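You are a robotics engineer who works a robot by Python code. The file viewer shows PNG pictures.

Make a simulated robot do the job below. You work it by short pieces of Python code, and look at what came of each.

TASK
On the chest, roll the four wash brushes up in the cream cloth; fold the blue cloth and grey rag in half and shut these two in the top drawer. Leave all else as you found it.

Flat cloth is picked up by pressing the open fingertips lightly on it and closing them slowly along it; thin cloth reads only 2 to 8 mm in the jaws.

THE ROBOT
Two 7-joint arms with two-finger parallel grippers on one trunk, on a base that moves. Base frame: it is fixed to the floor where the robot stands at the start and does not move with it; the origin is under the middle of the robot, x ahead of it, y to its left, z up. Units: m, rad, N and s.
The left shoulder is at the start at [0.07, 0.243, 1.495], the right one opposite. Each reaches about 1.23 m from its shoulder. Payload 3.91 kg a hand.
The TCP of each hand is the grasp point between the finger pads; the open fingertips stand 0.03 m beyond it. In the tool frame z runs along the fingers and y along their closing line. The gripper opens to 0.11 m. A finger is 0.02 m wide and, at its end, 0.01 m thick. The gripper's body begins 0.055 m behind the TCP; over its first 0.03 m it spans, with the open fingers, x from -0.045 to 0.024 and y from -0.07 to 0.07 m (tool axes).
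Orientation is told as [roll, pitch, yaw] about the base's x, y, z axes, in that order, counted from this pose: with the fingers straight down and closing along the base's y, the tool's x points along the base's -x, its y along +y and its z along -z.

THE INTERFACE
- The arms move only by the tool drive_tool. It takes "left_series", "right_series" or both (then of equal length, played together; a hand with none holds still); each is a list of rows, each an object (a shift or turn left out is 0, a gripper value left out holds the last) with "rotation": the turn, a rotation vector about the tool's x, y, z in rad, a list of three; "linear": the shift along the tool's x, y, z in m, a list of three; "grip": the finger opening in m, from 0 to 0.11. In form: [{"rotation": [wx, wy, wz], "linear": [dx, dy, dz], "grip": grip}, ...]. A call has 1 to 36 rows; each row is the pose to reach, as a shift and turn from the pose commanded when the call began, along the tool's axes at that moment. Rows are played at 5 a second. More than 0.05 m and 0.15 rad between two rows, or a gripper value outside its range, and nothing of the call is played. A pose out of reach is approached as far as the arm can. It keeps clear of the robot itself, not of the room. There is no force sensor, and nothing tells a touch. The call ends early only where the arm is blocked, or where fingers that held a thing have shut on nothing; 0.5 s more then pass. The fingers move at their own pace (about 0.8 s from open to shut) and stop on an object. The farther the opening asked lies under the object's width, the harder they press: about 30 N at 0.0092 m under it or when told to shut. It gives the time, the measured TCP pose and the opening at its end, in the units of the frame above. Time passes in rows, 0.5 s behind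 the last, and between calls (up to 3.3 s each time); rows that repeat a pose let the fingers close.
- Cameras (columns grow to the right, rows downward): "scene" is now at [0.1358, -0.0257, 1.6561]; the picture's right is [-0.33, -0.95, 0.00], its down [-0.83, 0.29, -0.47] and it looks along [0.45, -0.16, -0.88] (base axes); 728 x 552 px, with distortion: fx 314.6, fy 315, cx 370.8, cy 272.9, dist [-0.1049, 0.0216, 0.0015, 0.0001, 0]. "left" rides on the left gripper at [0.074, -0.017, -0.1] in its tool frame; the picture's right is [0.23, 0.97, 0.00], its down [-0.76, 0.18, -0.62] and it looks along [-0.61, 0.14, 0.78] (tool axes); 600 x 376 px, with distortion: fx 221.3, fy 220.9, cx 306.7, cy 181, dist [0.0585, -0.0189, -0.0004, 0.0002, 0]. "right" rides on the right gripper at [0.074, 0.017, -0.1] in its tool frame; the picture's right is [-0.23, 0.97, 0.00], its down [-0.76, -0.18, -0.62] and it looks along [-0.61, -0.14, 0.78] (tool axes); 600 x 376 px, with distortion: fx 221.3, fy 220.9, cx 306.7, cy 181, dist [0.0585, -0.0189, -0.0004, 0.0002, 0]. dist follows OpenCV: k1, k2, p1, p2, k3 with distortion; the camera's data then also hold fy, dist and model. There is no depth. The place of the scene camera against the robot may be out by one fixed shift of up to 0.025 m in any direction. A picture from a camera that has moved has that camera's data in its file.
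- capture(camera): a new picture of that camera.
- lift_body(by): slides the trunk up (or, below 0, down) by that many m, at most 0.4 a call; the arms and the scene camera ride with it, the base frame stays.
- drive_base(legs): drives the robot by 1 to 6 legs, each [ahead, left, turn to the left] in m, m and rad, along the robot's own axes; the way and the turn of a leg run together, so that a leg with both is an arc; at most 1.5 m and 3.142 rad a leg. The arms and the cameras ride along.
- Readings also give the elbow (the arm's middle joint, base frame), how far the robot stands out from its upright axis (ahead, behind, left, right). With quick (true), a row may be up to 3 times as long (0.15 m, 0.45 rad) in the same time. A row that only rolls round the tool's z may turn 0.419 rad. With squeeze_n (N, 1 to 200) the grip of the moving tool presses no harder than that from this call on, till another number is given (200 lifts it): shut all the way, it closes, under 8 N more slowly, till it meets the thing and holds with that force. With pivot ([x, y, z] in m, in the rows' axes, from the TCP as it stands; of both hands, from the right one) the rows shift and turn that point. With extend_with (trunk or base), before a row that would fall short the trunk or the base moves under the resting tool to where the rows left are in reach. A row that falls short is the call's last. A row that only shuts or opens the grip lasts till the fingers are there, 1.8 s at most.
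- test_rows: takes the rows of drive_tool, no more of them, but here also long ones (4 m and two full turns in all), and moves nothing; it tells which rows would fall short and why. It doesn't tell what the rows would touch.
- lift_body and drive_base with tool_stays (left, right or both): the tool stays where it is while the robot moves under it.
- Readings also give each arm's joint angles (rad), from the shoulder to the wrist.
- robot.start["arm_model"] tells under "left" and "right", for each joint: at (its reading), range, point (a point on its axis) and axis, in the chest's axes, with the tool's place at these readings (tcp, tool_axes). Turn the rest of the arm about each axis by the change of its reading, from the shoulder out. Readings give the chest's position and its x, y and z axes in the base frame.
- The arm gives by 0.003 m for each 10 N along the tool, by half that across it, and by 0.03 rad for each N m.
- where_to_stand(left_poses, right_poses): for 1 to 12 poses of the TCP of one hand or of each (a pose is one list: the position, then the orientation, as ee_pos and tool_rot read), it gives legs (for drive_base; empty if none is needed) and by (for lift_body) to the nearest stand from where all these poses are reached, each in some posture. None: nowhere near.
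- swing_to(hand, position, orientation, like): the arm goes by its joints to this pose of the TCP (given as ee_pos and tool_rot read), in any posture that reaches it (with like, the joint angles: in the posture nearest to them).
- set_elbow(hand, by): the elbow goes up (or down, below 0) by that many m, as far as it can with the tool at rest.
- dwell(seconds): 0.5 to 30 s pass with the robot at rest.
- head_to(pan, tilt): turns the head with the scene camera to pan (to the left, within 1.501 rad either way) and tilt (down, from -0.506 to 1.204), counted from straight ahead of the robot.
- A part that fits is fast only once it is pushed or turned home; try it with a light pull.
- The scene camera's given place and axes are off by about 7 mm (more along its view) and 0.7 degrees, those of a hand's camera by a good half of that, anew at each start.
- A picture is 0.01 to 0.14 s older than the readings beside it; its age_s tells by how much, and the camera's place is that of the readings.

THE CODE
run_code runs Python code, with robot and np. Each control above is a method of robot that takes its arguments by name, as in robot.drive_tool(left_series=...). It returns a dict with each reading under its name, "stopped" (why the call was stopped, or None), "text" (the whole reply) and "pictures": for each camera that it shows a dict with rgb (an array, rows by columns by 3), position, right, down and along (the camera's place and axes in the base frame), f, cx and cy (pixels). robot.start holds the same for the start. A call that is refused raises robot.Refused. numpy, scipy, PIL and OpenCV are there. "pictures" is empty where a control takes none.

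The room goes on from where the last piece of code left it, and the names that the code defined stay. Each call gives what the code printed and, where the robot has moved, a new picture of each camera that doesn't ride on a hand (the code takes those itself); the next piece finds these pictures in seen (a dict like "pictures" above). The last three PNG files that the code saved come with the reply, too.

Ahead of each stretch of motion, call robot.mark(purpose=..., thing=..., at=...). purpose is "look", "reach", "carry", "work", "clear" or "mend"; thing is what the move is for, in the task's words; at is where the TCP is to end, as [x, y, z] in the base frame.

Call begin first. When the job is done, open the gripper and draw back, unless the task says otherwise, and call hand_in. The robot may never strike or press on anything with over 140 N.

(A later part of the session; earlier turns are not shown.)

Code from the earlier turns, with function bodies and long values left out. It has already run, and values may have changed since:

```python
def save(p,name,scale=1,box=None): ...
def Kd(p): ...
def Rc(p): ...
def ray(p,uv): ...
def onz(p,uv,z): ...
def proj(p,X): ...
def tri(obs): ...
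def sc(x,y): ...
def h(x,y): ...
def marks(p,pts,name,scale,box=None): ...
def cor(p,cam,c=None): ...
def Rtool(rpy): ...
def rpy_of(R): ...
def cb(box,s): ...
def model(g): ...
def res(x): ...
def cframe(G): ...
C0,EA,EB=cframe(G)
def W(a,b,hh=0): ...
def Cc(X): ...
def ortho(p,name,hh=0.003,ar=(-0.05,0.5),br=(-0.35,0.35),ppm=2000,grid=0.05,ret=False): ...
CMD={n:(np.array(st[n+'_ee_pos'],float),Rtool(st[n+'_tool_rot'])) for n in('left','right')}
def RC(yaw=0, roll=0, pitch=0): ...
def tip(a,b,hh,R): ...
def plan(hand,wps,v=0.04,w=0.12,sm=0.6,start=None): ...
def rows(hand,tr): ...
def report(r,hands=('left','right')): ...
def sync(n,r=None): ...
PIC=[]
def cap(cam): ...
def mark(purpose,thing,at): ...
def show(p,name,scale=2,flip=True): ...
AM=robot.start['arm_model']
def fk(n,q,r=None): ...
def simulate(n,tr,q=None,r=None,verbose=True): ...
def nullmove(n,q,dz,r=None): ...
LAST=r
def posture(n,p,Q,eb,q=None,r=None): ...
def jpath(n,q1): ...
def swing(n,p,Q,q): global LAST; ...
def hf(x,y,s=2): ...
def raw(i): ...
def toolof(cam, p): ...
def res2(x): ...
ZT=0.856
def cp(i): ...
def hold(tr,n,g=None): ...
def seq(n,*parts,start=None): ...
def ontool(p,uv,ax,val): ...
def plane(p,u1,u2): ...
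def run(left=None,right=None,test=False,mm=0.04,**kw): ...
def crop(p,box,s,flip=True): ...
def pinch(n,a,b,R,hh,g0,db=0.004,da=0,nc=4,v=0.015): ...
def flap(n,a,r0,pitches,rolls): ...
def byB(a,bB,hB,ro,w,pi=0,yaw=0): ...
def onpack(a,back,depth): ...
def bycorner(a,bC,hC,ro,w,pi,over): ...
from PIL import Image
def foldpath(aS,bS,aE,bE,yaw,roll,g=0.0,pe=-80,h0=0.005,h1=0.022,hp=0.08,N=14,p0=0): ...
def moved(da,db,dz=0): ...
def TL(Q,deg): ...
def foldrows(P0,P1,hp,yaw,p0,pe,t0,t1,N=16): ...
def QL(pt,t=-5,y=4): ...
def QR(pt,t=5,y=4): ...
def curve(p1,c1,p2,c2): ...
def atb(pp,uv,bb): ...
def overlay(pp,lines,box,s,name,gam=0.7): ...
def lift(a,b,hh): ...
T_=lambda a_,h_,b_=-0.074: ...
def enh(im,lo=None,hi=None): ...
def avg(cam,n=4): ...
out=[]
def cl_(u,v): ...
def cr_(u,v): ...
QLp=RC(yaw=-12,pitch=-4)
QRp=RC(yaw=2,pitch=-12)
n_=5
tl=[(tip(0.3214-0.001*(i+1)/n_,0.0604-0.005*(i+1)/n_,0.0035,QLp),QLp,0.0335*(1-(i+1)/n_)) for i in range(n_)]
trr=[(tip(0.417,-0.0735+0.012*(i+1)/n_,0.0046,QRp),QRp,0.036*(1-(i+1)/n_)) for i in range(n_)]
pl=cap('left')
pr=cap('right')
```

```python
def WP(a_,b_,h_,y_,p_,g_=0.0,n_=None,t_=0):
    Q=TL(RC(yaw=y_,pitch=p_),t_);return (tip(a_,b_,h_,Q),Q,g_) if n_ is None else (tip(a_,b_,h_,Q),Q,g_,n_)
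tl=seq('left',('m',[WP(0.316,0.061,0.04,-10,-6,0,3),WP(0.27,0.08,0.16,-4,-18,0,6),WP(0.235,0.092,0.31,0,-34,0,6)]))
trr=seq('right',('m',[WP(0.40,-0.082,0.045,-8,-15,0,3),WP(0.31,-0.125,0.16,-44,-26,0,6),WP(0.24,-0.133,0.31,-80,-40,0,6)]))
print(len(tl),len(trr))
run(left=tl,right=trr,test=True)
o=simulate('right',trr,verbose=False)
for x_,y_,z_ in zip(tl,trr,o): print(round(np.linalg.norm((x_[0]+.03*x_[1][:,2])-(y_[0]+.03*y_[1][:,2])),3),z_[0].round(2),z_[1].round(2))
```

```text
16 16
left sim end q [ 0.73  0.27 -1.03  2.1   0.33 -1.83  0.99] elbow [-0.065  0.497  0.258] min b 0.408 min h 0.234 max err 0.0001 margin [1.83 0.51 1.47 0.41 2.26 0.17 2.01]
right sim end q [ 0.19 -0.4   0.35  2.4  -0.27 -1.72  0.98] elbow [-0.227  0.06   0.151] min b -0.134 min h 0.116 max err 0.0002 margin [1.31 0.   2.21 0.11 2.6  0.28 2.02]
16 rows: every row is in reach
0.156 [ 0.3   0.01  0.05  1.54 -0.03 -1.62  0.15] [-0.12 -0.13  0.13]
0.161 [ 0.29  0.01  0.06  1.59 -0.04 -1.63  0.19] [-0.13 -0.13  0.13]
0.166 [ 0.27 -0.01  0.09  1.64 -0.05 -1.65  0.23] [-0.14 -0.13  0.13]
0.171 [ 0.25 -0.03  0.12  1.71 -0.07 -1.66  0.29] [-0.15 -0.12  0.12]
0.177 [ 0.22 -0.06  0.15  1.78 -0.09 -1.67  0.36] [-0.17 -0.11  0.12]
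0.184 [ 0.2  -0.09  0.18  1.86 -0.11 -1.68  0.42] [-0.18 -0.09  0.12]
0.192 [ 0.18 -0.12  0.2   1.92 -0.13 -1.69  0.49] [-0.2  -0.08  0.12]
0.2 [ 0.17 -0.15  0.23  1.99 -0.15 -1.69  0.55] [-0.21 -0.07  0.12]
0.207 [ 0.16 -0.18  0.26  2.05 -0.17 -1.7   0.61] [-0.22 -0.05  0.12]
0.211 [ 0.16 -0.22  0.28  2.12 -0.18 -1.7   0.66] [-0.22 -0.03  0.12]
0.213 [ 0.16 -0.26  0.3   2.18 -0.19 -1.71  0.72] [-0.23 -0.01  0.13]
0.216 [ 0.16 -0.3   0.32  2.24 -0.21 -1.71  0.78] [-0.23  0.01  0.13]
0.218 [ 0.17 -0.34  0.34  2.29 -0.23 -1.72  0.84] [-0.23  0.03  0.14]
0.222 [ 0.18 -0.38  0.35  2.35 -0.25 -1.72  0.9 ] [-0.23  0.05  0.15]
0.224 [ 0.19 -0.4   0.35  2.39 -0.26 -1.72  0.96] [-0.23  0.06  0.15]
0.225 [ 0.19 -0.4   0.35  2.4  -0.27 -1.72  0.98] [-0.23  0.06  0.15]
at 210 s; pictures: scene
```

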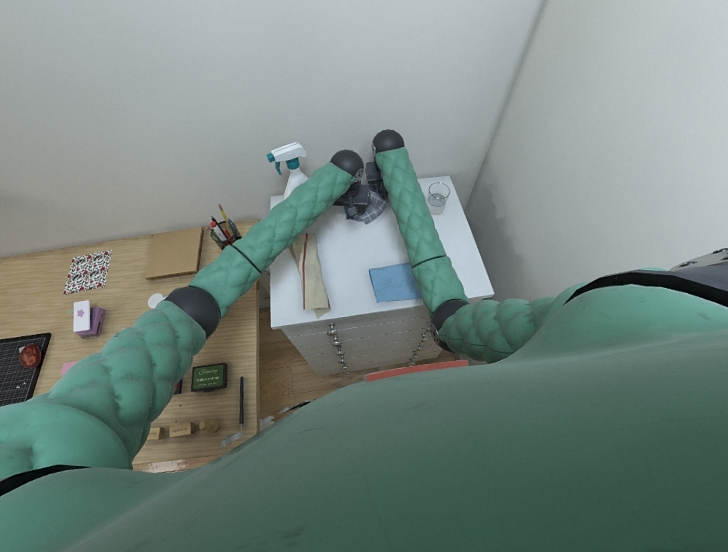

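```python
print([(i,np.round(pp['along'],2).tolist()) for i,(cam,pp) in enumerate(PIC) if cam=='scene' and abs(pp['along'][1]+0.16)>0.05])
print(robot.start['pictures']['scene']['along'],robot.start['stands out'])
def chk(n,a_,b_,h_,y_,p_,eb,r_,q=None):
    Q=RC(yaw=y_,pitch=p_);q,e=posture(n,tip(a_,b_,h_,Q),Q,eb,q=q,r=r_);lim=np.array(AM[n]['range']);t,Rt,pts,_=fk(n,q,r_)
    print('  ',n,(a_,b_,h_,y_,p_),q.round(2),'err',round(e,4),'mg',np.minimum(q-lim[:,0],lim[:,1]-q).min().round(2),'elb',Cc(pts[3]).round(2))
for da in(-0.14,-0.2,-0.26):
    r_=moved(da,0);print('base',da)
    chk('right',0.17,-0.133,0.29,-60,-30,-0.2,r_);chk('right',0.3,-0.133,0.14,-60,-10,-0.2,r_);chk('right',0.03,-0.15,0.005,0,-5,-0.2,r_)
    chk('right',-0.12,-0.2,0.05,0,-10,-0.22,r_);chk('right',-0.06,-0.2,-0.11,0,-5,-0.22,r_);chk('right',-0.17,-0.2,0.0,0,-5,-0.22,r_)
    chk('left',0.17,0.092,0.29,0,-25,0.45,r_);chk('left',0.3,0.092,0.14,0,-5,0.45,r_);chk('left',-0.17,-0.06,0.0,0,-5,0.42,r_);chk('left',-0.06,0.2,-0.11,0,-5,0.45,r_);chk('left',-0.2,0.156,-0.08,0,-50,0.45,r_)
```

```text
[]
[ 0.4465 -0.1563 -0.881 ] [0.88, 0.27, 0.56, 0.4]
base -0.14
   right (0.17, -0.133, 0.29, -60, -30) [ 0.24  0.13  0.07  2.19  0.05 -1.92  1.19] err 0.0 mg 0.09 elb [-0.29 -0.2   0.13]
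   right (0.3, -0.133, 0.14, -60, -10) [ 0.42  0.16  0.03  1.61  0.12 -1.86  1.19] err 0.0 mg 0.14 elb [-0.2  -0.2   0.17]
   right (0.03, -0.15, 0.005, 0, -5) [-0.1   0.06  0.1   2.    0.06 -1.81  0.11] err 0.0 mg 0.19 elb [-0.47 -0.2   0.1 ]
   right (-0.12, -0.2, 0.05, 0, -10) [-0.42  0.03  0.2   2.33  0.11 -1.74  0.05] err 0.0 mg 0.18 elb [-0.64 -0.22  0.13]
   right (-0.06, -0.2, -0.11, 0, -5) [-0.31  0.06  0.17  1.93  0.1  -1.55  0.05] err 0.0 mg 0.46 elb [-0.58 -0.22  0.11]
   right (-0.17, -0.2, 0.0, 0, -5) [-0.51  0.02  0.19  2.29  0.11 -1.7   0.05] err 0.0 mg 0.23 elb [-0.68 -0.22  0.15]
   left (0.17, 0.092, 0.29, 0, -25) [ 0.74  0.18 -0.91  1.87  0.41 -1.84  0.85] err 0.0 mg 0.17 elb [-0.18  0.45  0.26]
   left (0.3, 0.092, 0.14, 0, -5) [ 1.18  0.15 -1.49  1.2   1.13 -1.39  0.89] err 0.0 mg 0.55 elb [-0.06  0.45  0.43]
   left (-0.17, -0.06, 0.0, 0, -5) [ 0.46  0.18 -1.44  1.9   0.4  -1.74  1.33] err 0.0 mg 0.27 elb [-0.32  0.42  0.16]
   left (-0.06, 0.2, -0.11, 0, -5) [ 0.06  0.28 -0.7   1.77  0.2  -1.56  0.54] err 0.0 mg 0.45 elb [-0.51  0.45  0.11]
   left (-0.2, 0.156, -0.08, 0, -50) [-0.43  0.37 -0.75  2.   -0.73 -0.81  0.96] err 0.0 mg 0.51 elb [-0.76  0.45  0.16]
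base -0.2
   right (0.17, -0.133, 0.29, -60, -30) [ 0.32  0.14  0.06  2.06  0.06 -1.87  1.19] err 0.0 mg 0.14 elb [-0.3  -0.2   0.14]
   right (0.3, -0.133, 0.14, -60, -10) [ 0.53  0.18  0.    1.44  0.14 -1.8   1.19] err 0.0 mg 0.21 elb [-0.21 -0.2   0.2 ]
   right (0.03, -0.15, 0.005, 0, -5) [ 0.01  0.08  0.1   1.89  0.07 -1.81  0.11] err 0.0 mg 0.2 elb [-0.47 -0.2   0.1 ]
   right (-0.12, -0.2, 0.05, 0, -10) [-0.3   0.06  0.2   2.25  0.11 -1.78  0.05] err 0.0 mg 0.22 elb [-0.63 -0.22  0.11]
   right (-0.06, -0.2, -0.11, 0, -5) [-0.2   0.08  0.16  1.84  0.1  -1.57  0.05] err 0.0 mg 0.44 elb [-0.58 -0.22  0.1 ]
   right (-0.17, -0.2, 0.0, 0, -5) [-0.39  0.04  0.19  2.21  0.11 -1.75  0.05] err 0.0 mg 0.26 elb [-0.68 -0.22  0.12]
   left (0.17, 0.092, 0.29, 0, -25) [ 0.83  0.17 -0.94  1.72  0.47 -1.75  0.84] err 0.0 mg 0.26 elb [-0.21  0.45  0.29]
   left (0.3, 0.092, 0.14, 0, -5) [ 1.27  0.06 -1.62  0.98  1.29 -1.28  0.78] err 0.0028 mg 0.46 elb [-0.1   0.4   0.48]
   left (-0.17, -0.06, 0.0, 0, -5) [ 0.57  0.16 -1.45  1.81  0.5  -1.68  1.32] err 0.0 mg 0.33 elb [-0.33  0.42  0.19]
   left (-0.06, 0.2, -0.11, 0, -5) [ 0.17  0.26 -0.73  1.66  0.26 -1.54  0.55] err 0.0 mg 0.47 elb [-0.51  0.45  0.12]
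   left (-0.2, 0.156, -0.08, 0, -50) [-0.31  0.35 -0.76  1.95 -0.63 -0.84  0.92] err 0.0 mg 0.56 elb [-0.77  0.45  0.14]
base -0.26
   right (0.17, -0.133, 0.29, -60, -30) [ 0.41  0.16  0.05  1.92  0.07 -1.81  1.19] err 0.0 mg 0.19 elb [-0.32 -0.2   0.16]
   right (0.3, -0.133, 0.14, -60, -10) [ 0.64  0.2  -0.04  1.25  0.16 -1.72  1.19] err 0.0 mg 0.29 elb [-0.22 -0.2   0.23]
   right (0.03, -0.15, 0.005, 0, -5) [ 0.11  0.1   0.09  1.76  0.08 -1.79  0.11] err 0.0 mg 0.21 elb [-0.47 -0.2   0.11]
   right (-0.12, -0.2, 0.05, 0, -10) [-0.18  0.08  0.19  2.15  0.11 -1.81  0.05] err 0.0 mg 0.2 elb [-0.63 -0.22  0.1 ]
   right (-0.06, -0.2, -0.11, 0, -5) [-0.09  0.1   0.15  1.74  0.11 -1.58  0.05] err 0.0 mg 0.43 elb [-0.58 -0.22  0.1 ]
   right (-0.17, -0.2, 0.0, 0, -5) [-0.27  0.06  0.19  2.12  0.11 -1.78  0.05] err 0.0 mg 0.23 elb [-0.68 -0.22  0.11]
   left (0.17, 0.092, 0.29, 0, -25) [ 0.94  0.16 -1.    1.57  0.55 -1.65  0.84] err 0.0 mg 0.36 elb [-0.24  0.45  0.34]
   left (0.3, 0.092, 0.14, 0, -5) [ 1.29 -0.06 -1.62  0.7   1.35 -1.25  0.62] err 0.0093 mg 0.34 elb [-0.15  0.34  0.48]
   left (-0.17, -0.06, 0.0, 0, -5) [ 0.69  0.14 -1.49  1.71  0.62 -1.6   1.33] err 0.0 mg 0.41 elb [-0.33  0.42  0.22]
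   left (-0.06, 0.2, -0.11, 0, -5) [ 0.29  0.24 -0.77  1.54  0.32 -1.51  0.55] err 0.0 mg 0.5 elb [-0.51  0.45  0.14]
   left (-0.2, 0.156, -0.08, 0, -50) [-0.2   0.33 -0.78  1.89 -0.56 -0.87  0.9 ] err 0.0 mg 0.62 elb [-0.77  0.45  0.12]
at 210 s; pictures: none, as the robot has not moved
```

```python
mark('look','floor behind the robot',CMD['left'][0])
r_=robot.head_to(pan=1.5,tilt=0.95)
pb=robot.capture(camera='scene')['pictures']['scene']
Image.fromarray(np.asarray(pb['rgb']).astype(np.uint8)).resize((1456,1104),Image.LANCZOS).save('s1.png')
pbb=cor(pb,'scene')
for a_,b_ in[(-0.7,0.35),(-0.9,0.35),(-0.9,0.065),(-1.2,0.35),(-1.2,0.065),(-0.9,-0.2)]:
    print(a_,b_,(proj(pbb,W(a_,b_,-0.856))[0]*2).round())
```

```text
-0.7 0.35 [634. 863.]
-0.9 0.35 [555. 852.]
-0.9 0.065 [525. 982.]
-1.2 0.35 [443. 835.]
-1.2 0.065 [403. 960.]
-0.9 -0.2 [ 492. 1124.]
at 213 s; pictures: scene, s1.png
```

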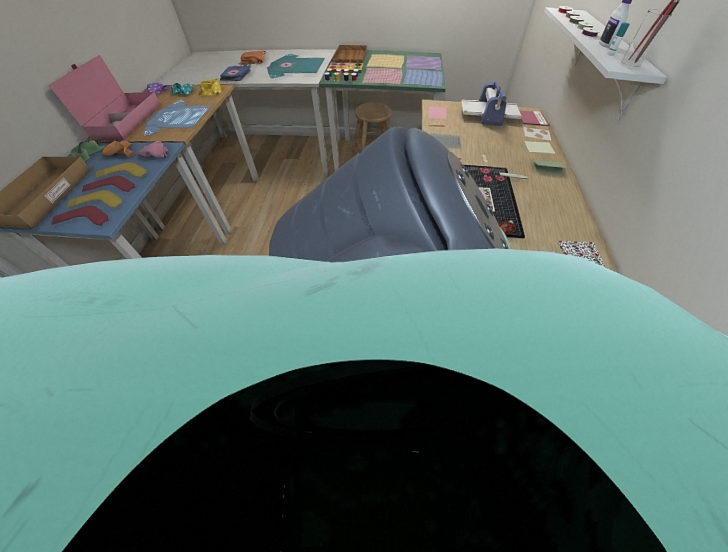

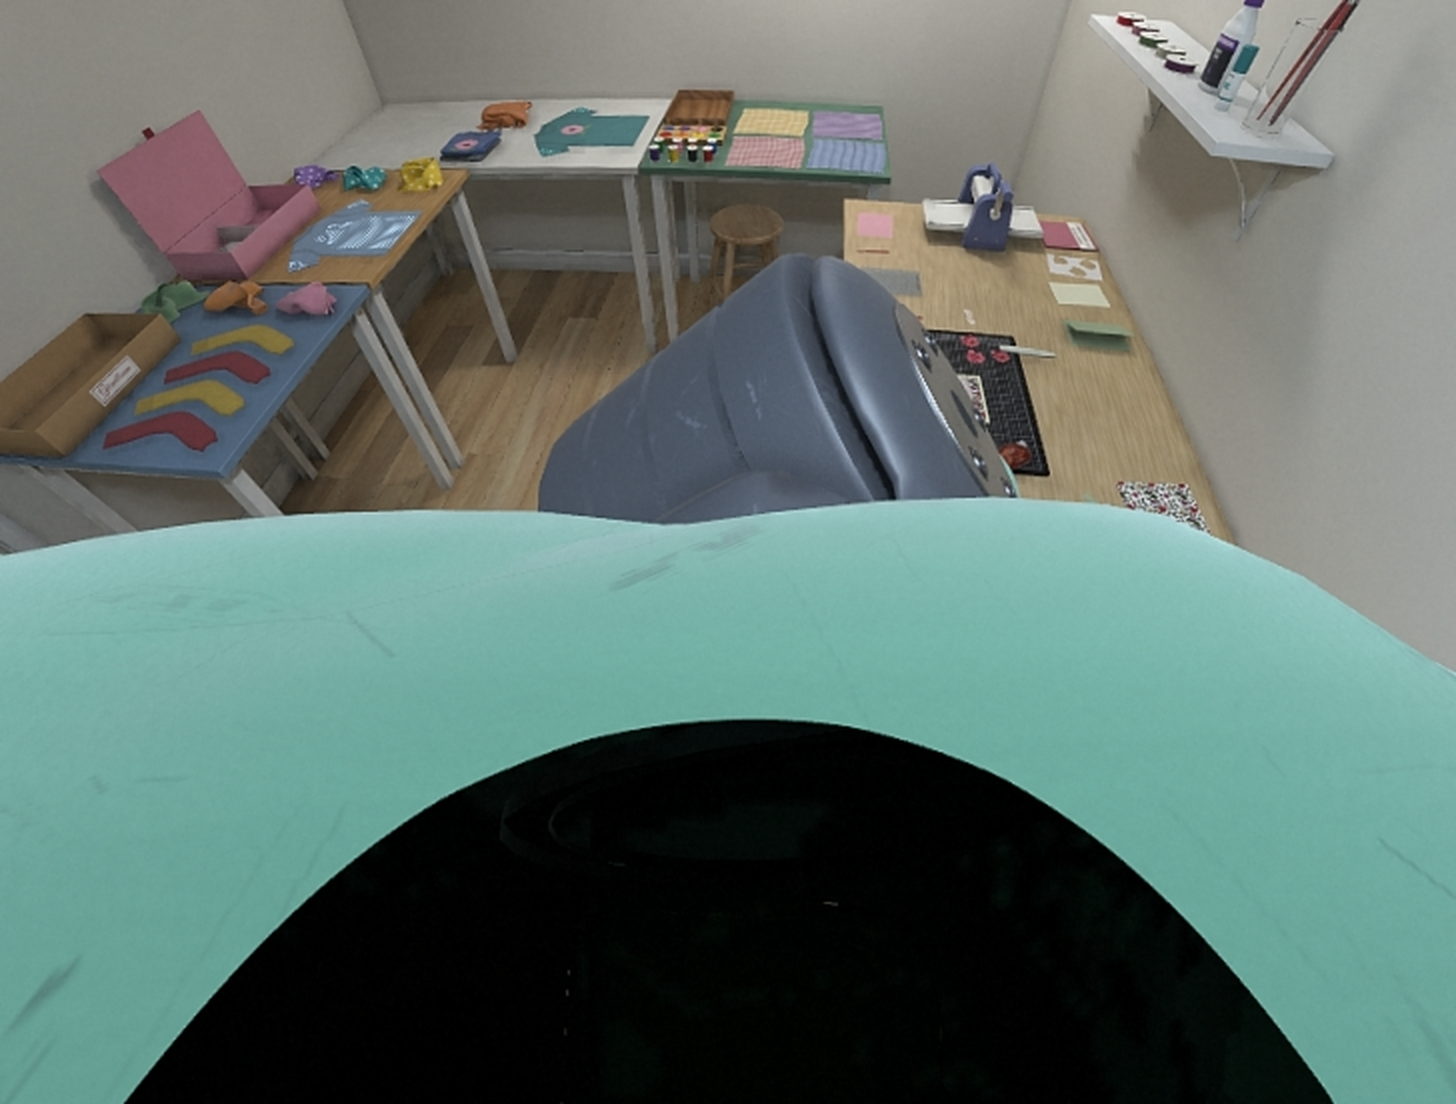

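```python
for uv in[(225,472),(365,288),(0,462)]: print(Cc(onz(pbb,(uv[0]/2,uv[1]/2),0.76)).round(2))
print(Cc(onz(pbb,(447/2,488/2),0.0)).round(2))
r_=robot.head_to(pan=-0.30,tilt=1.0)
for yw in(-50,-80):
    tl=seq('left',('m',[WP(0.322,0.058,0.04,-10,-6,0,3),WP(0.33,0.06,0.16,-4,-16,0,5),WP(0.345,0.066,0.31,0,-28,0,5)]))
    trr=seq('right',('m',[WP(0.408,-0.078,0.045,-8,-15,0,3),WP(0.375,-0.118,0.16,yw*0.55,-24,0,5),WP(0.35,-0.145,0.31,yw,-33,0,5)]))
    run(left=tl,right=trr,test=True)
```

```text
[-1.58  0.87 -0.1 ]
[-1.59  1.53 -0.1 ]
[-2.18  0.85 -0.1 ]
[-1.62  1.46 -0.86]
left sim end q [ 0.84  0.16 -0.98  1.8   0.44 -1.77  0.91] elbow [-0.008  0.446  0.295] min b 0.407 min h 0.236 max err 0.0002 margin [1.85 0.51 1.47 0.72 2.26 0.23 2.1 ]
right sim end q [ 0.36 -0.17  0.29  2.14 -0.2  -1.85  0.65] elbow [-0.117 -0.042  0.149] min b -0.133 min h 0.125 max err 0.0002 margin [1.41 0.23 2.28 0.38 2.67 0.16 2.35]
14 rows: every row is in reach
left sim end q [ 0.84  0.16 -0.98  1.8   0.44 -1.77  0.91] elbow [-0.008  0.446  0.295] min b 0.407 min h 0.236 max err 0.0002 margin [1.85 0.51 1.47 0.72 2.26 0.23 2.1 ]
right sim end q [ 0.41 -0.32  0.4   2.14 -0.32 -1.8   1.  ] elbow [-0.112  0.035  0.176] min b -0.133 min h 0.128 max err 0.0002 margin [1.42 0.09 2.16 0.38 2.54 0.2  2.  ]
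15 rows: every row is in reach
at 215 s; pictures: scene
```

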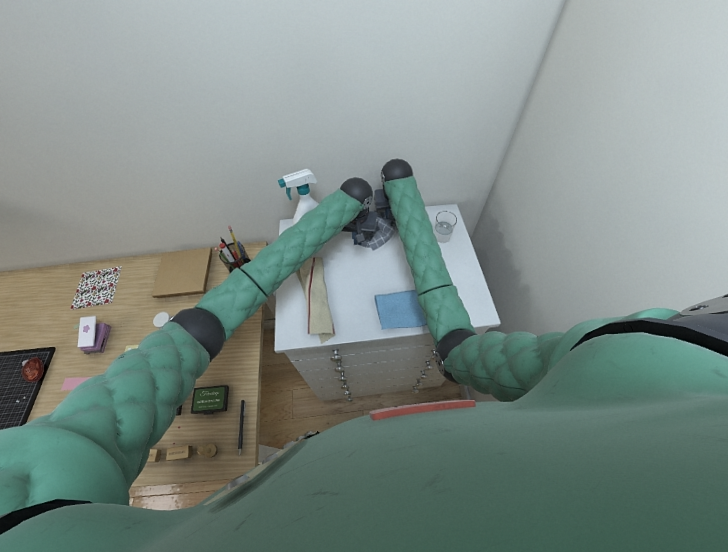

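```python
yw=-55
tl=seq('left',('m',[WP(0.322,0.058,0.04,-10,-6,0,3),WP(0.33,0.06,0.16,-4,-16,0,5),WP(0.345,0.068,0.31,0,-28,0,5)]))
trr=seq('right',('m',[WP(0.408,-0.078,0.045,-8,-15,0,3),WP(0.375,-0.12,0.16,yw*0.55,-24,0,5),WP(0.35,-0.148,0.31,yw,-34,0,5)]))
mark('work','grey rag',tl[-1][0])
run(left=tl,right=trr)
ps=cap('scene');pl=cap('left');pr=cap('right');show(pl,'l1.png');show(pr,'r1.png')
Image.fromarray(crop(ps,(270,80,490,290),5,flip=False)).save('z.png')
```

```text
left t 218.0 tip [0.3439 0.0676 0.3102] err mm [-1.3 -0.3  0.1] rot [ 0.001 -0.006  0.002] w 0.002 q [0.843, 0.166, -0.991, 1.822, 0.436, -1.787, 0.92] elb [-0.01  0.45  0.3 ]
right t 218.0 tip [ 0.3504 -0.1483  0.3095] err mm [ 0.3 -0.4 -0.5] rot [ 0.001  0.001 -0.003] w 0.0031 q [0.339, -0.147, 0.283, 2.162, -0.168, -1.843, 0.754] elb [-0.13 -0.05  0.14]
scene pic 152
left pic 153
right pic 154
at 220 s; pictures: scene, l1.png, r1.png, z.png
```

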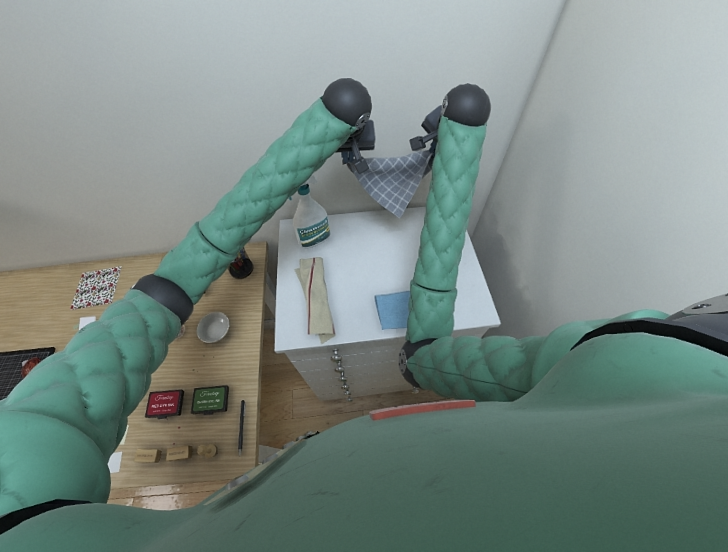

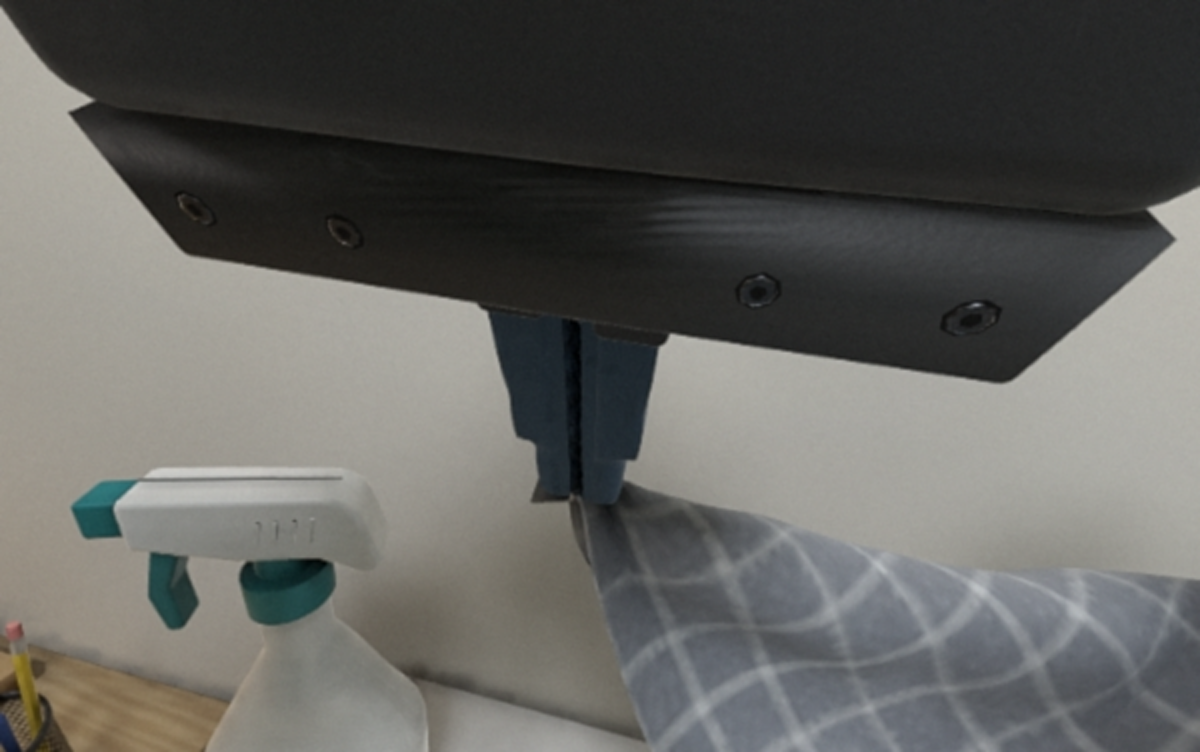

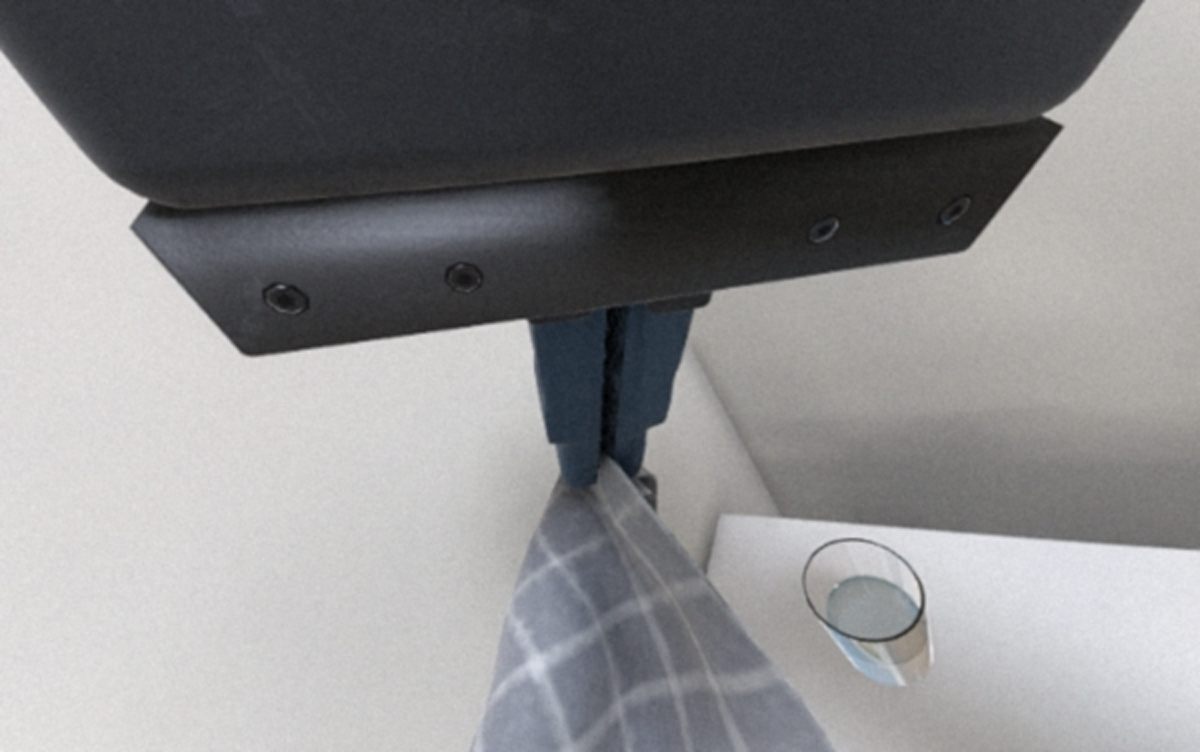

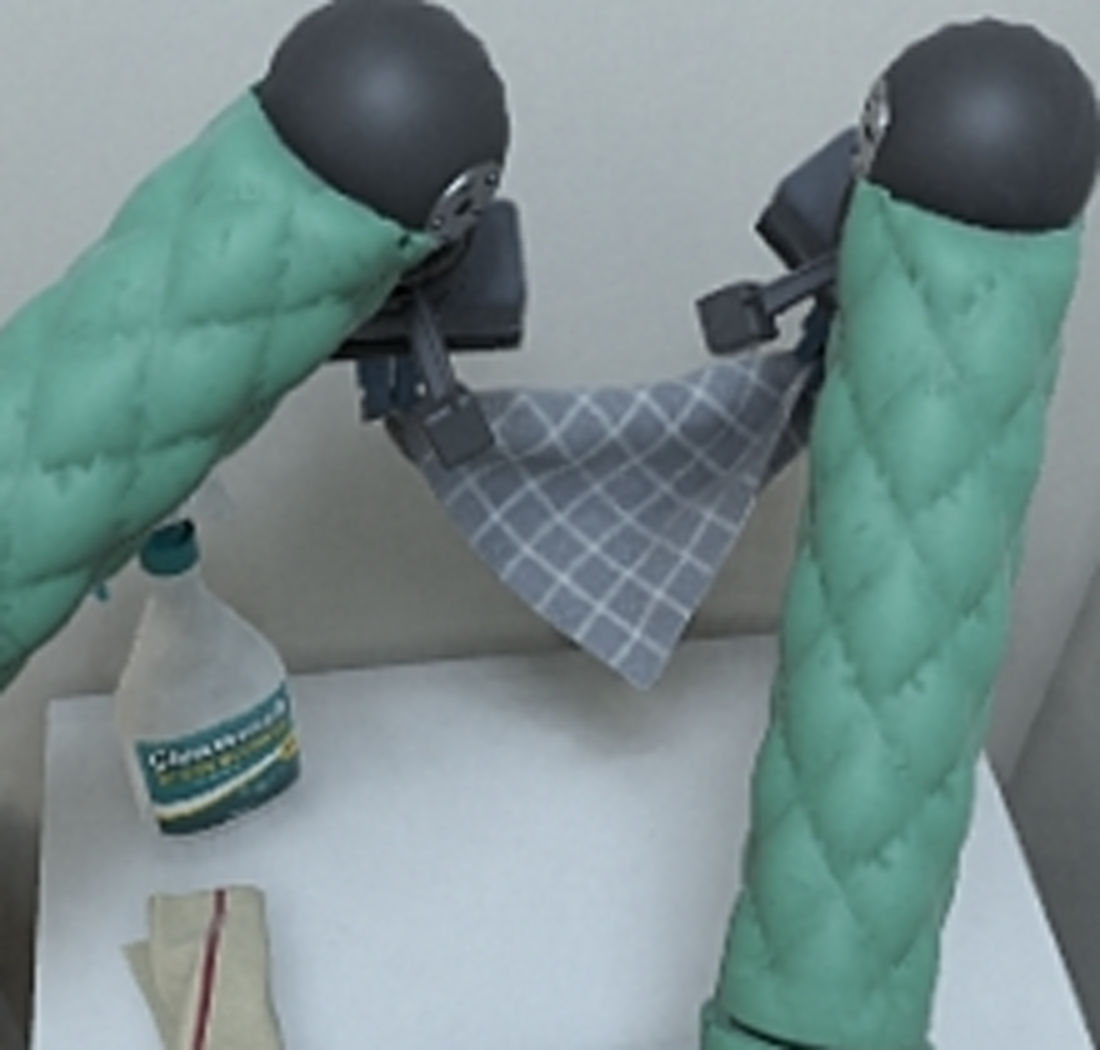

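```python
def ata(pp,uv,aa):
    o,v=ray(pp,uv);t=(aa-Cc(o)[0])/(v@EA);return Cc(o+t*v)
for aa in(0.30,0.32,0.345,0.37): print('C',ata(ps,(270+645/5,80+688/5),aa).round(3))
d_=-0.18*EA;hd=LAST['robot x, y, heading'][2]
leg=[float(d_[0]*np.cos(hd)+d_[1]*np.sin(hd)),float(-d_[0]*np.sin(hd)+d_[1]*np.cos(hd)),0.0]
mark('carry','grey rag',CMD['left'][0]+d_)
r_=robot.drive_base(legs=[leg]);LAST=r_
print(r_['stopped'],r_['robot x, y, heading'])
sync('left');sync('right');report(r_)
ps=cap('scene');ortho(ps,'o1.png',hh=0.003)
Image.fromarray(crop(ps,(270,80,490,290),5,flip=False)).save('z.png')
```

```text
C [ 0.3   -0.066  0.128]
C [ 0.32  -0.071  0.105]
C [ 0.345 -0.078  0.076]
C [ 0.37  -0.084  0.048]
None [-0.1646, 0.0867, -0.002]
left t 222.3 tip [0.165  0.0679 0.3109] err mm [0. 0. 0.] rot [0. 0. 0.] w 0.002 q [0.843, 0.166, -0.99, 1.82, 0.438, -1.785, 0.918] elb [-0.19  0.45  0.3 ]
right t 222.3 tip [ 0.1712 -0.1489  0.31  ] err mm [0. 0. 0.] rot [0. 0. 0.] w 0.0031 q [0.34, -0.145, 0.283, 2.161, -0.169, -1.843, 0.754] elb [-0.3  -0.05  0.14]
scene pic 155
at 223 s; pictures: scene, o1.png, z.png
```

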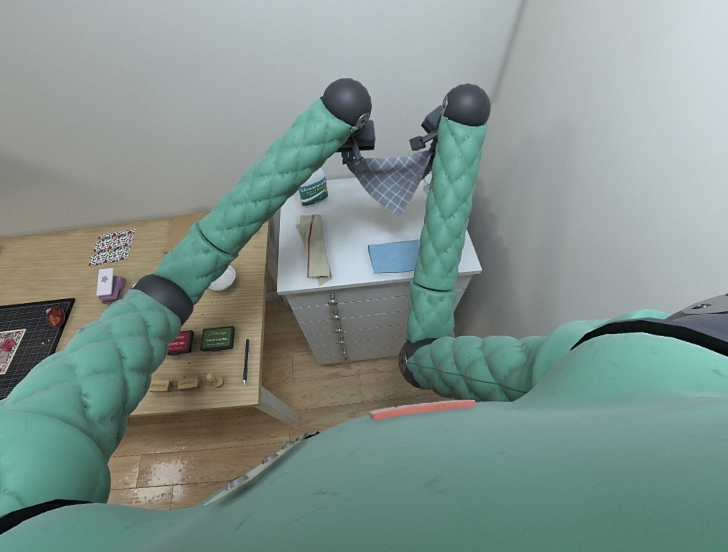

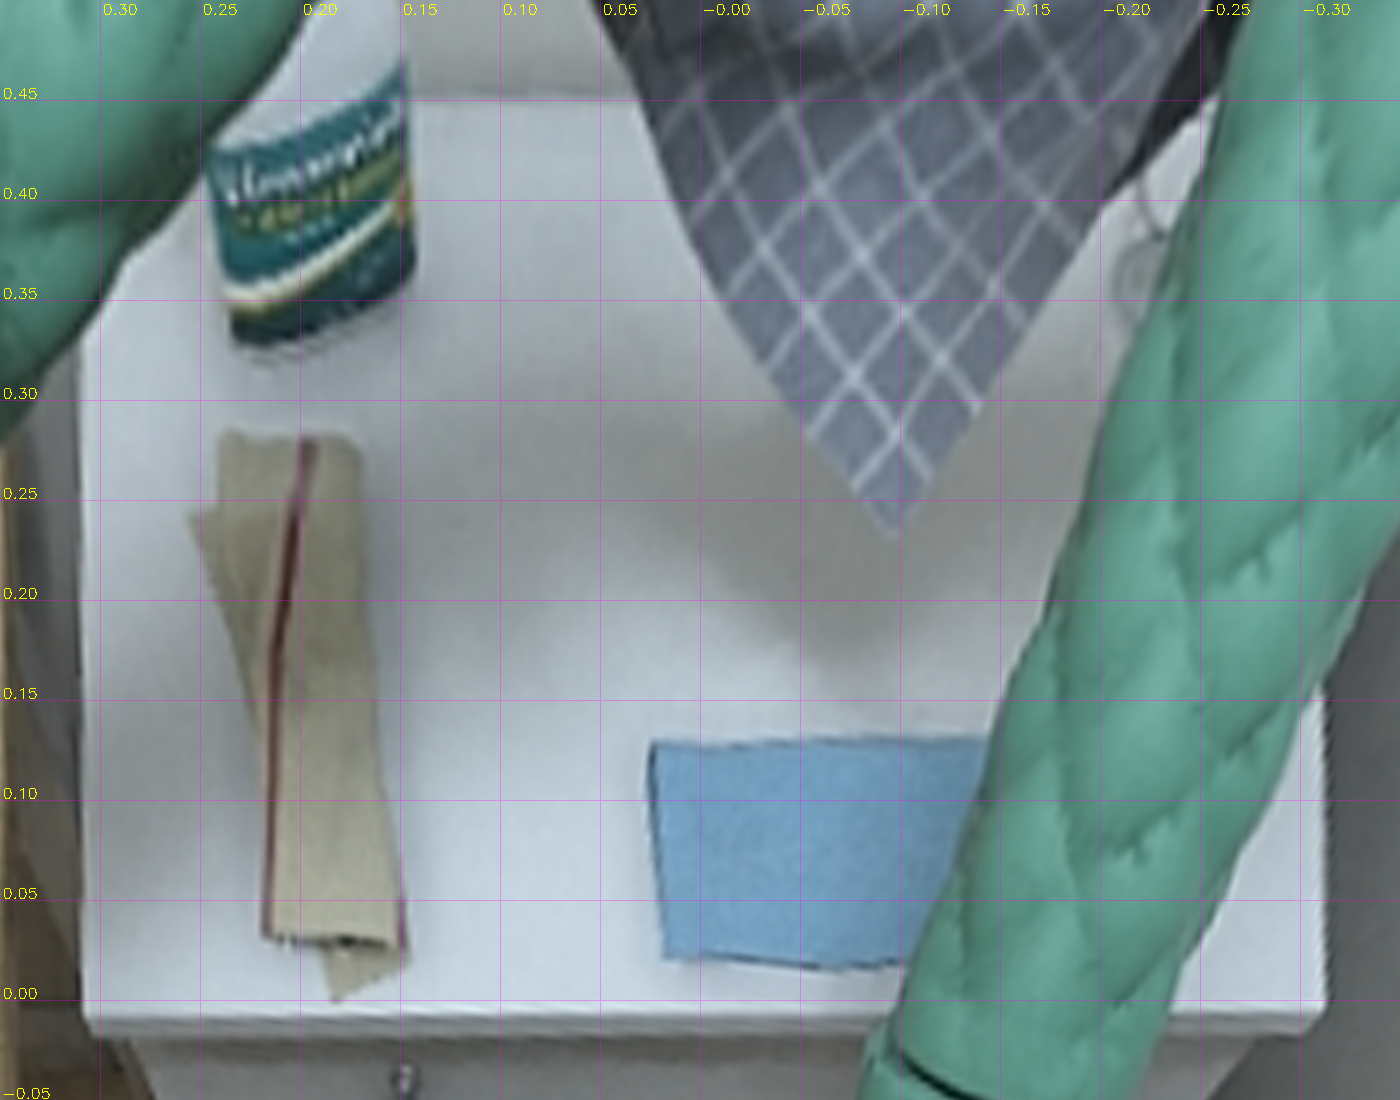

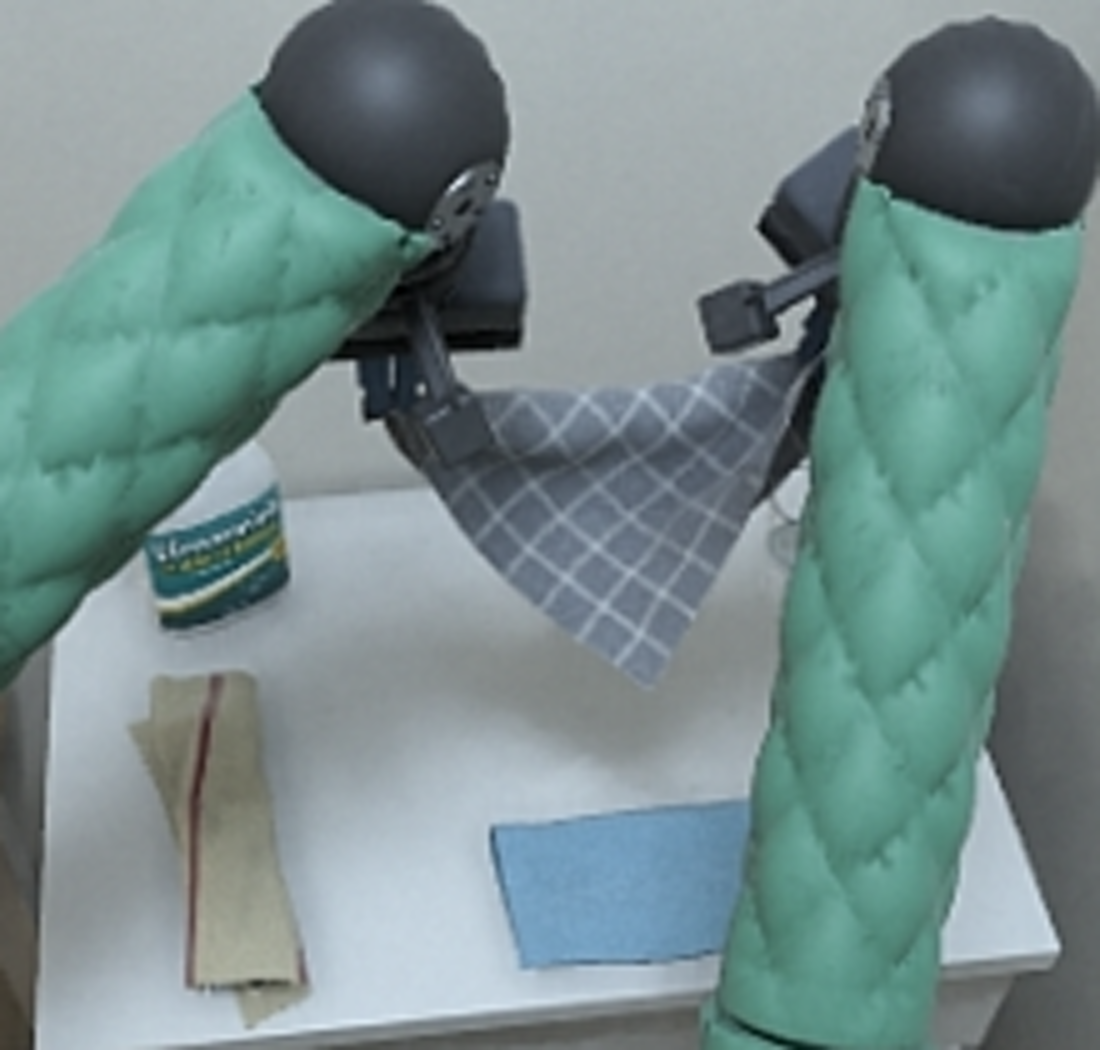

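```python
def handpts(p,Q,g=0.0):
    P=[]
    for x_ in np.linspace(-0.045,0.024,5):
        for y_ in np.linspace(-0.06,0.06,7):
            for z_ in(-0.055,-0.09,-0.125): P.append((x_,y_,z_))
    for s_ in(-1,1):
        for z_ in np.linspace(-0.05,0.03,5):
            for x_ in(-0.01,0.01): P+= [(x_,s_*g/2,z_),(x_,s_*(g/2+(0.009 if z_>0.012 else 0.016)),z_)]
    for x_ in(0.06,0.1):
        for y_ in(-0.035,0.035):
            for z_ in(-0.09,-0.135):P.append((x_,y_,z_))
    X=p+np.array(P)@Q.T
    return np.array([Cc(v) for v in X])
def cyl(P,a_,b_,r_,h_):
    dr=np.maximum(np.hypot(P[:,0]-a_,P[:,1]-b_)-r_,0);dh=np.maximum(P[:,2]-h_,0);return np.hypot(dr,dh).min()
def clear(tl,trr):
    N=max(len(tl),len(trr));o={'glass':9,'bottle':9,'hands':9}
    for i in range(N):
        A=handpts(*tl[min(i,len(tl)-1)]);B=handpts(*trr[min(i,len(trr)-1)]);P=np.vstack([A,B])
        o['glass']=min(o['glass'],cyl(P,0.325,-0.22,0.035,0.085));o['bottle']=min(o['bottle'],cyl(P,0.37,0.18,0.036,0.27),cyl(P,0.35,0.215,0.036,0.27))
        o['hands']=min(o['hands'],np.linalg.norm(A[:,None]-B[None],axis=2).min())
    print({k:round(v,3) for k,v in o.items()})
tl=seq('left',('m',[WP(0.19,0.07,0.24,-5,-22,0,3),WP(0.285,0.073,0.095,-15,-10,0,7),WP(0.30,0.073,0.03,-20,-5,0,3)]))
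trr=seq('right',('m',[WP(0.195,-0.147,0.24,-52,-28,0,3),WP(0.283,-0.143,0.095,-46,-18,0,7),WP(0.295,-0.14,0.03,-44,-14,0,3)]))
clear(tl,trr);run(left=tl,right=trr,test=True)
```

```text
{'glass': np.float64(0.032), 'bottle': np.float64(0.032), 'hands': np.float64(0.057)}
left sim end q [ 0.92 -0.07 -1.07  0.84  0.7  -1.4   0.25] elbow [-0.143  0.329  0.325] min b 0.329 min h 0.291 max err 0.0001 margin [1.99 0.34 1.49 0.76 2.16 0.26 2.13]
right sim end q [ 0.42 -0.04  0.27  1.42 -0.13 -1.57  0.68] elbow [-0.25  -0.102  0.16 ] min b -0.102 min h 0.141 max err 0.0 margin [1.48 0.26 2.28 0.42 2.69 0.19 2.25]
14 rows: every row is in reach
at 224 s; pictures: scene
```

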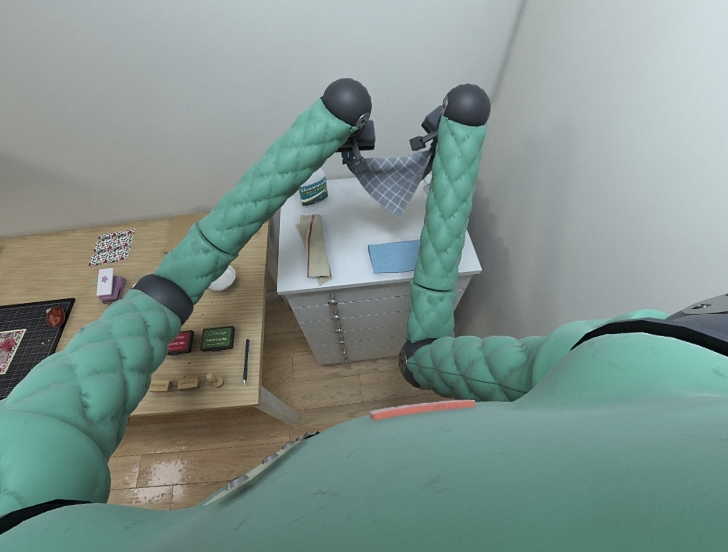

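```python
mark('work','grey rag',tl[-1][0])
run(left=tl,right=trr)
ps=cap('scene');pl=cap('left');pr=cap('right');show(pl,'l1.png');show(pr,'r1.png')
Image.fromarray(crop(ps,(310,160,470,280),8,flip=False)).save('z.png')
```

```text
left t 228.0 tip [0.3013 0.0729 0.0297] err mm [ 1.3 -0.3 -0.3] rot [ 0.    -0.    -0.002] w 0.002 q [0.906, -0.049, -1.068, 0.895, 0.688, -1.422, 0.271] elb [-0.15  0.34  0.32]
right t 228.0 tip [ 0.2957 -0.1399  0.0309] err mm [ 0.6 -0.1  0.9] rot [ 0.004 -0.002 -0.004] w 0.0031 q [0.412, -0.054, 0.283, 1.457, -0.136, -1.583, 0.672] elb [-0.26 -0.1   0.16]
scene pic 156
left pic 157
right pic 158
at 228 s; pictures: scene, l1.png, r1.png, z.png
```

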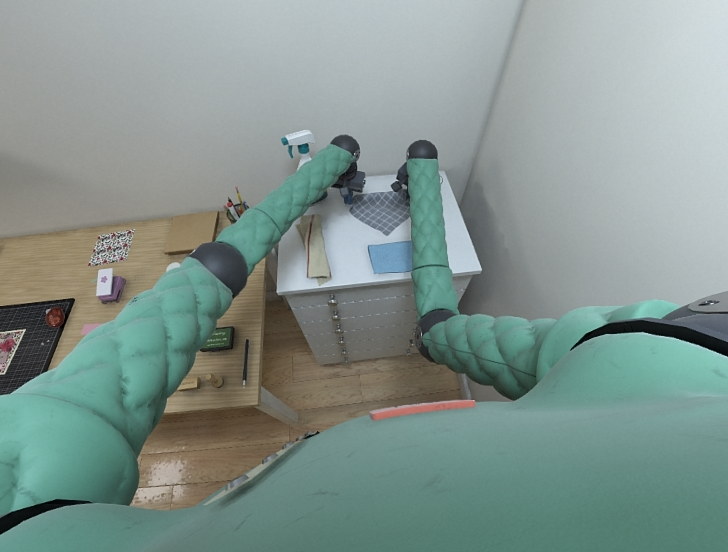

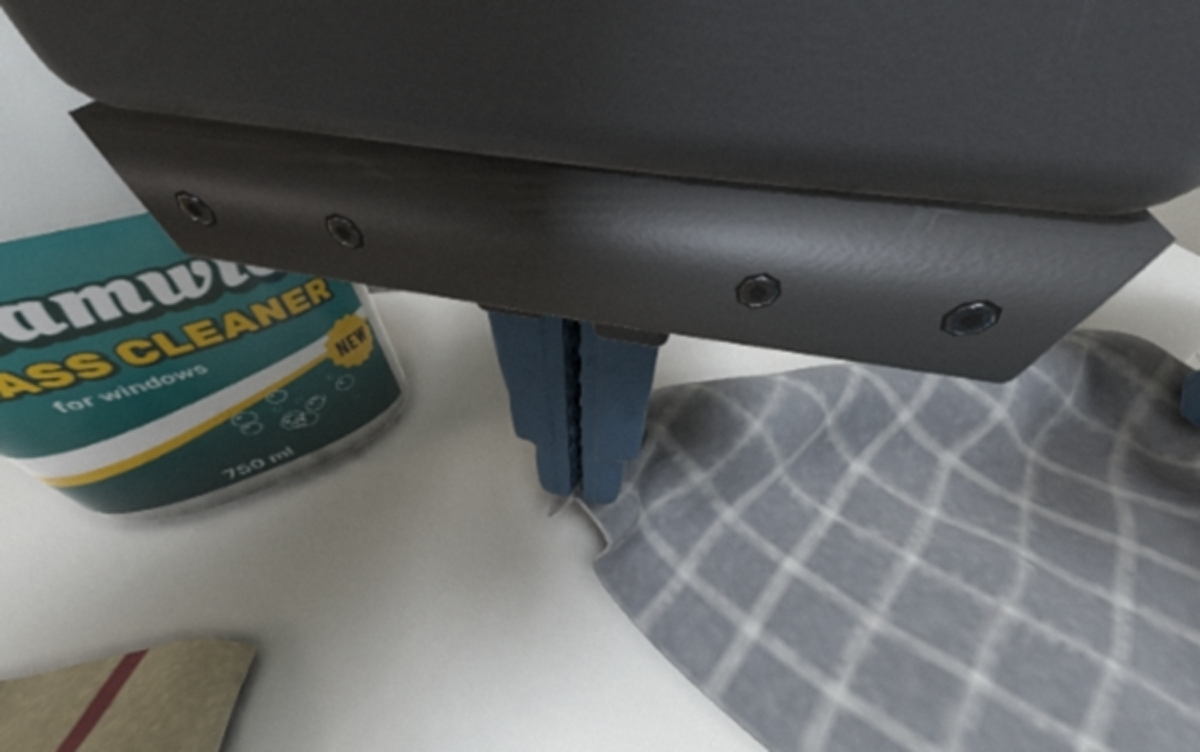

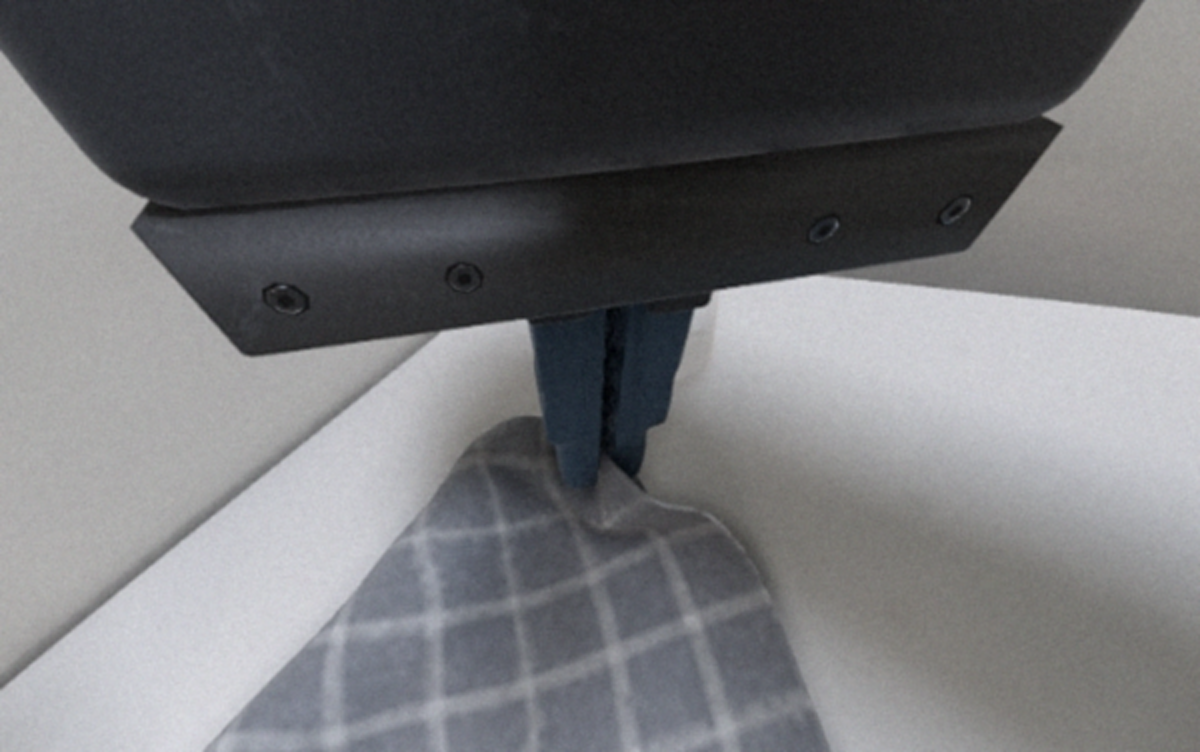

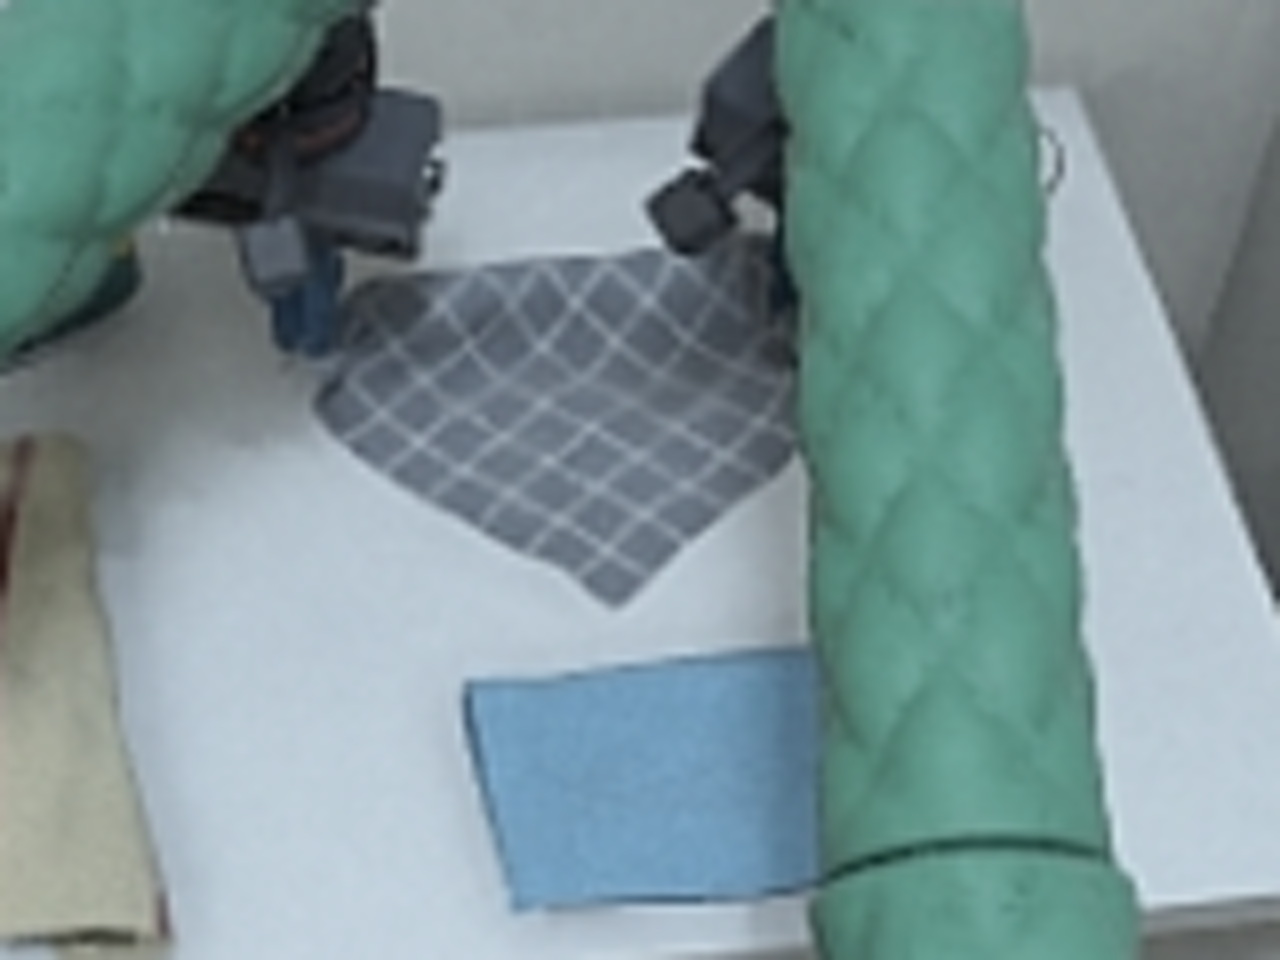

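```python
ps=avg('scene')
ortho(ps,'o1.png',hh=0.005,ar=(0.1,0.42),br=(-0.2,0.12),ppm=3600,grid=0.02)
ortho(pl,'o2.png',hh=0.005,ar=(0.1,0.42),br=(-0.2,0.12),ppm=3600,grid=0.02)
```

```text
scene pic 159
at 228 s; pictures: o1.png, o2.png
```

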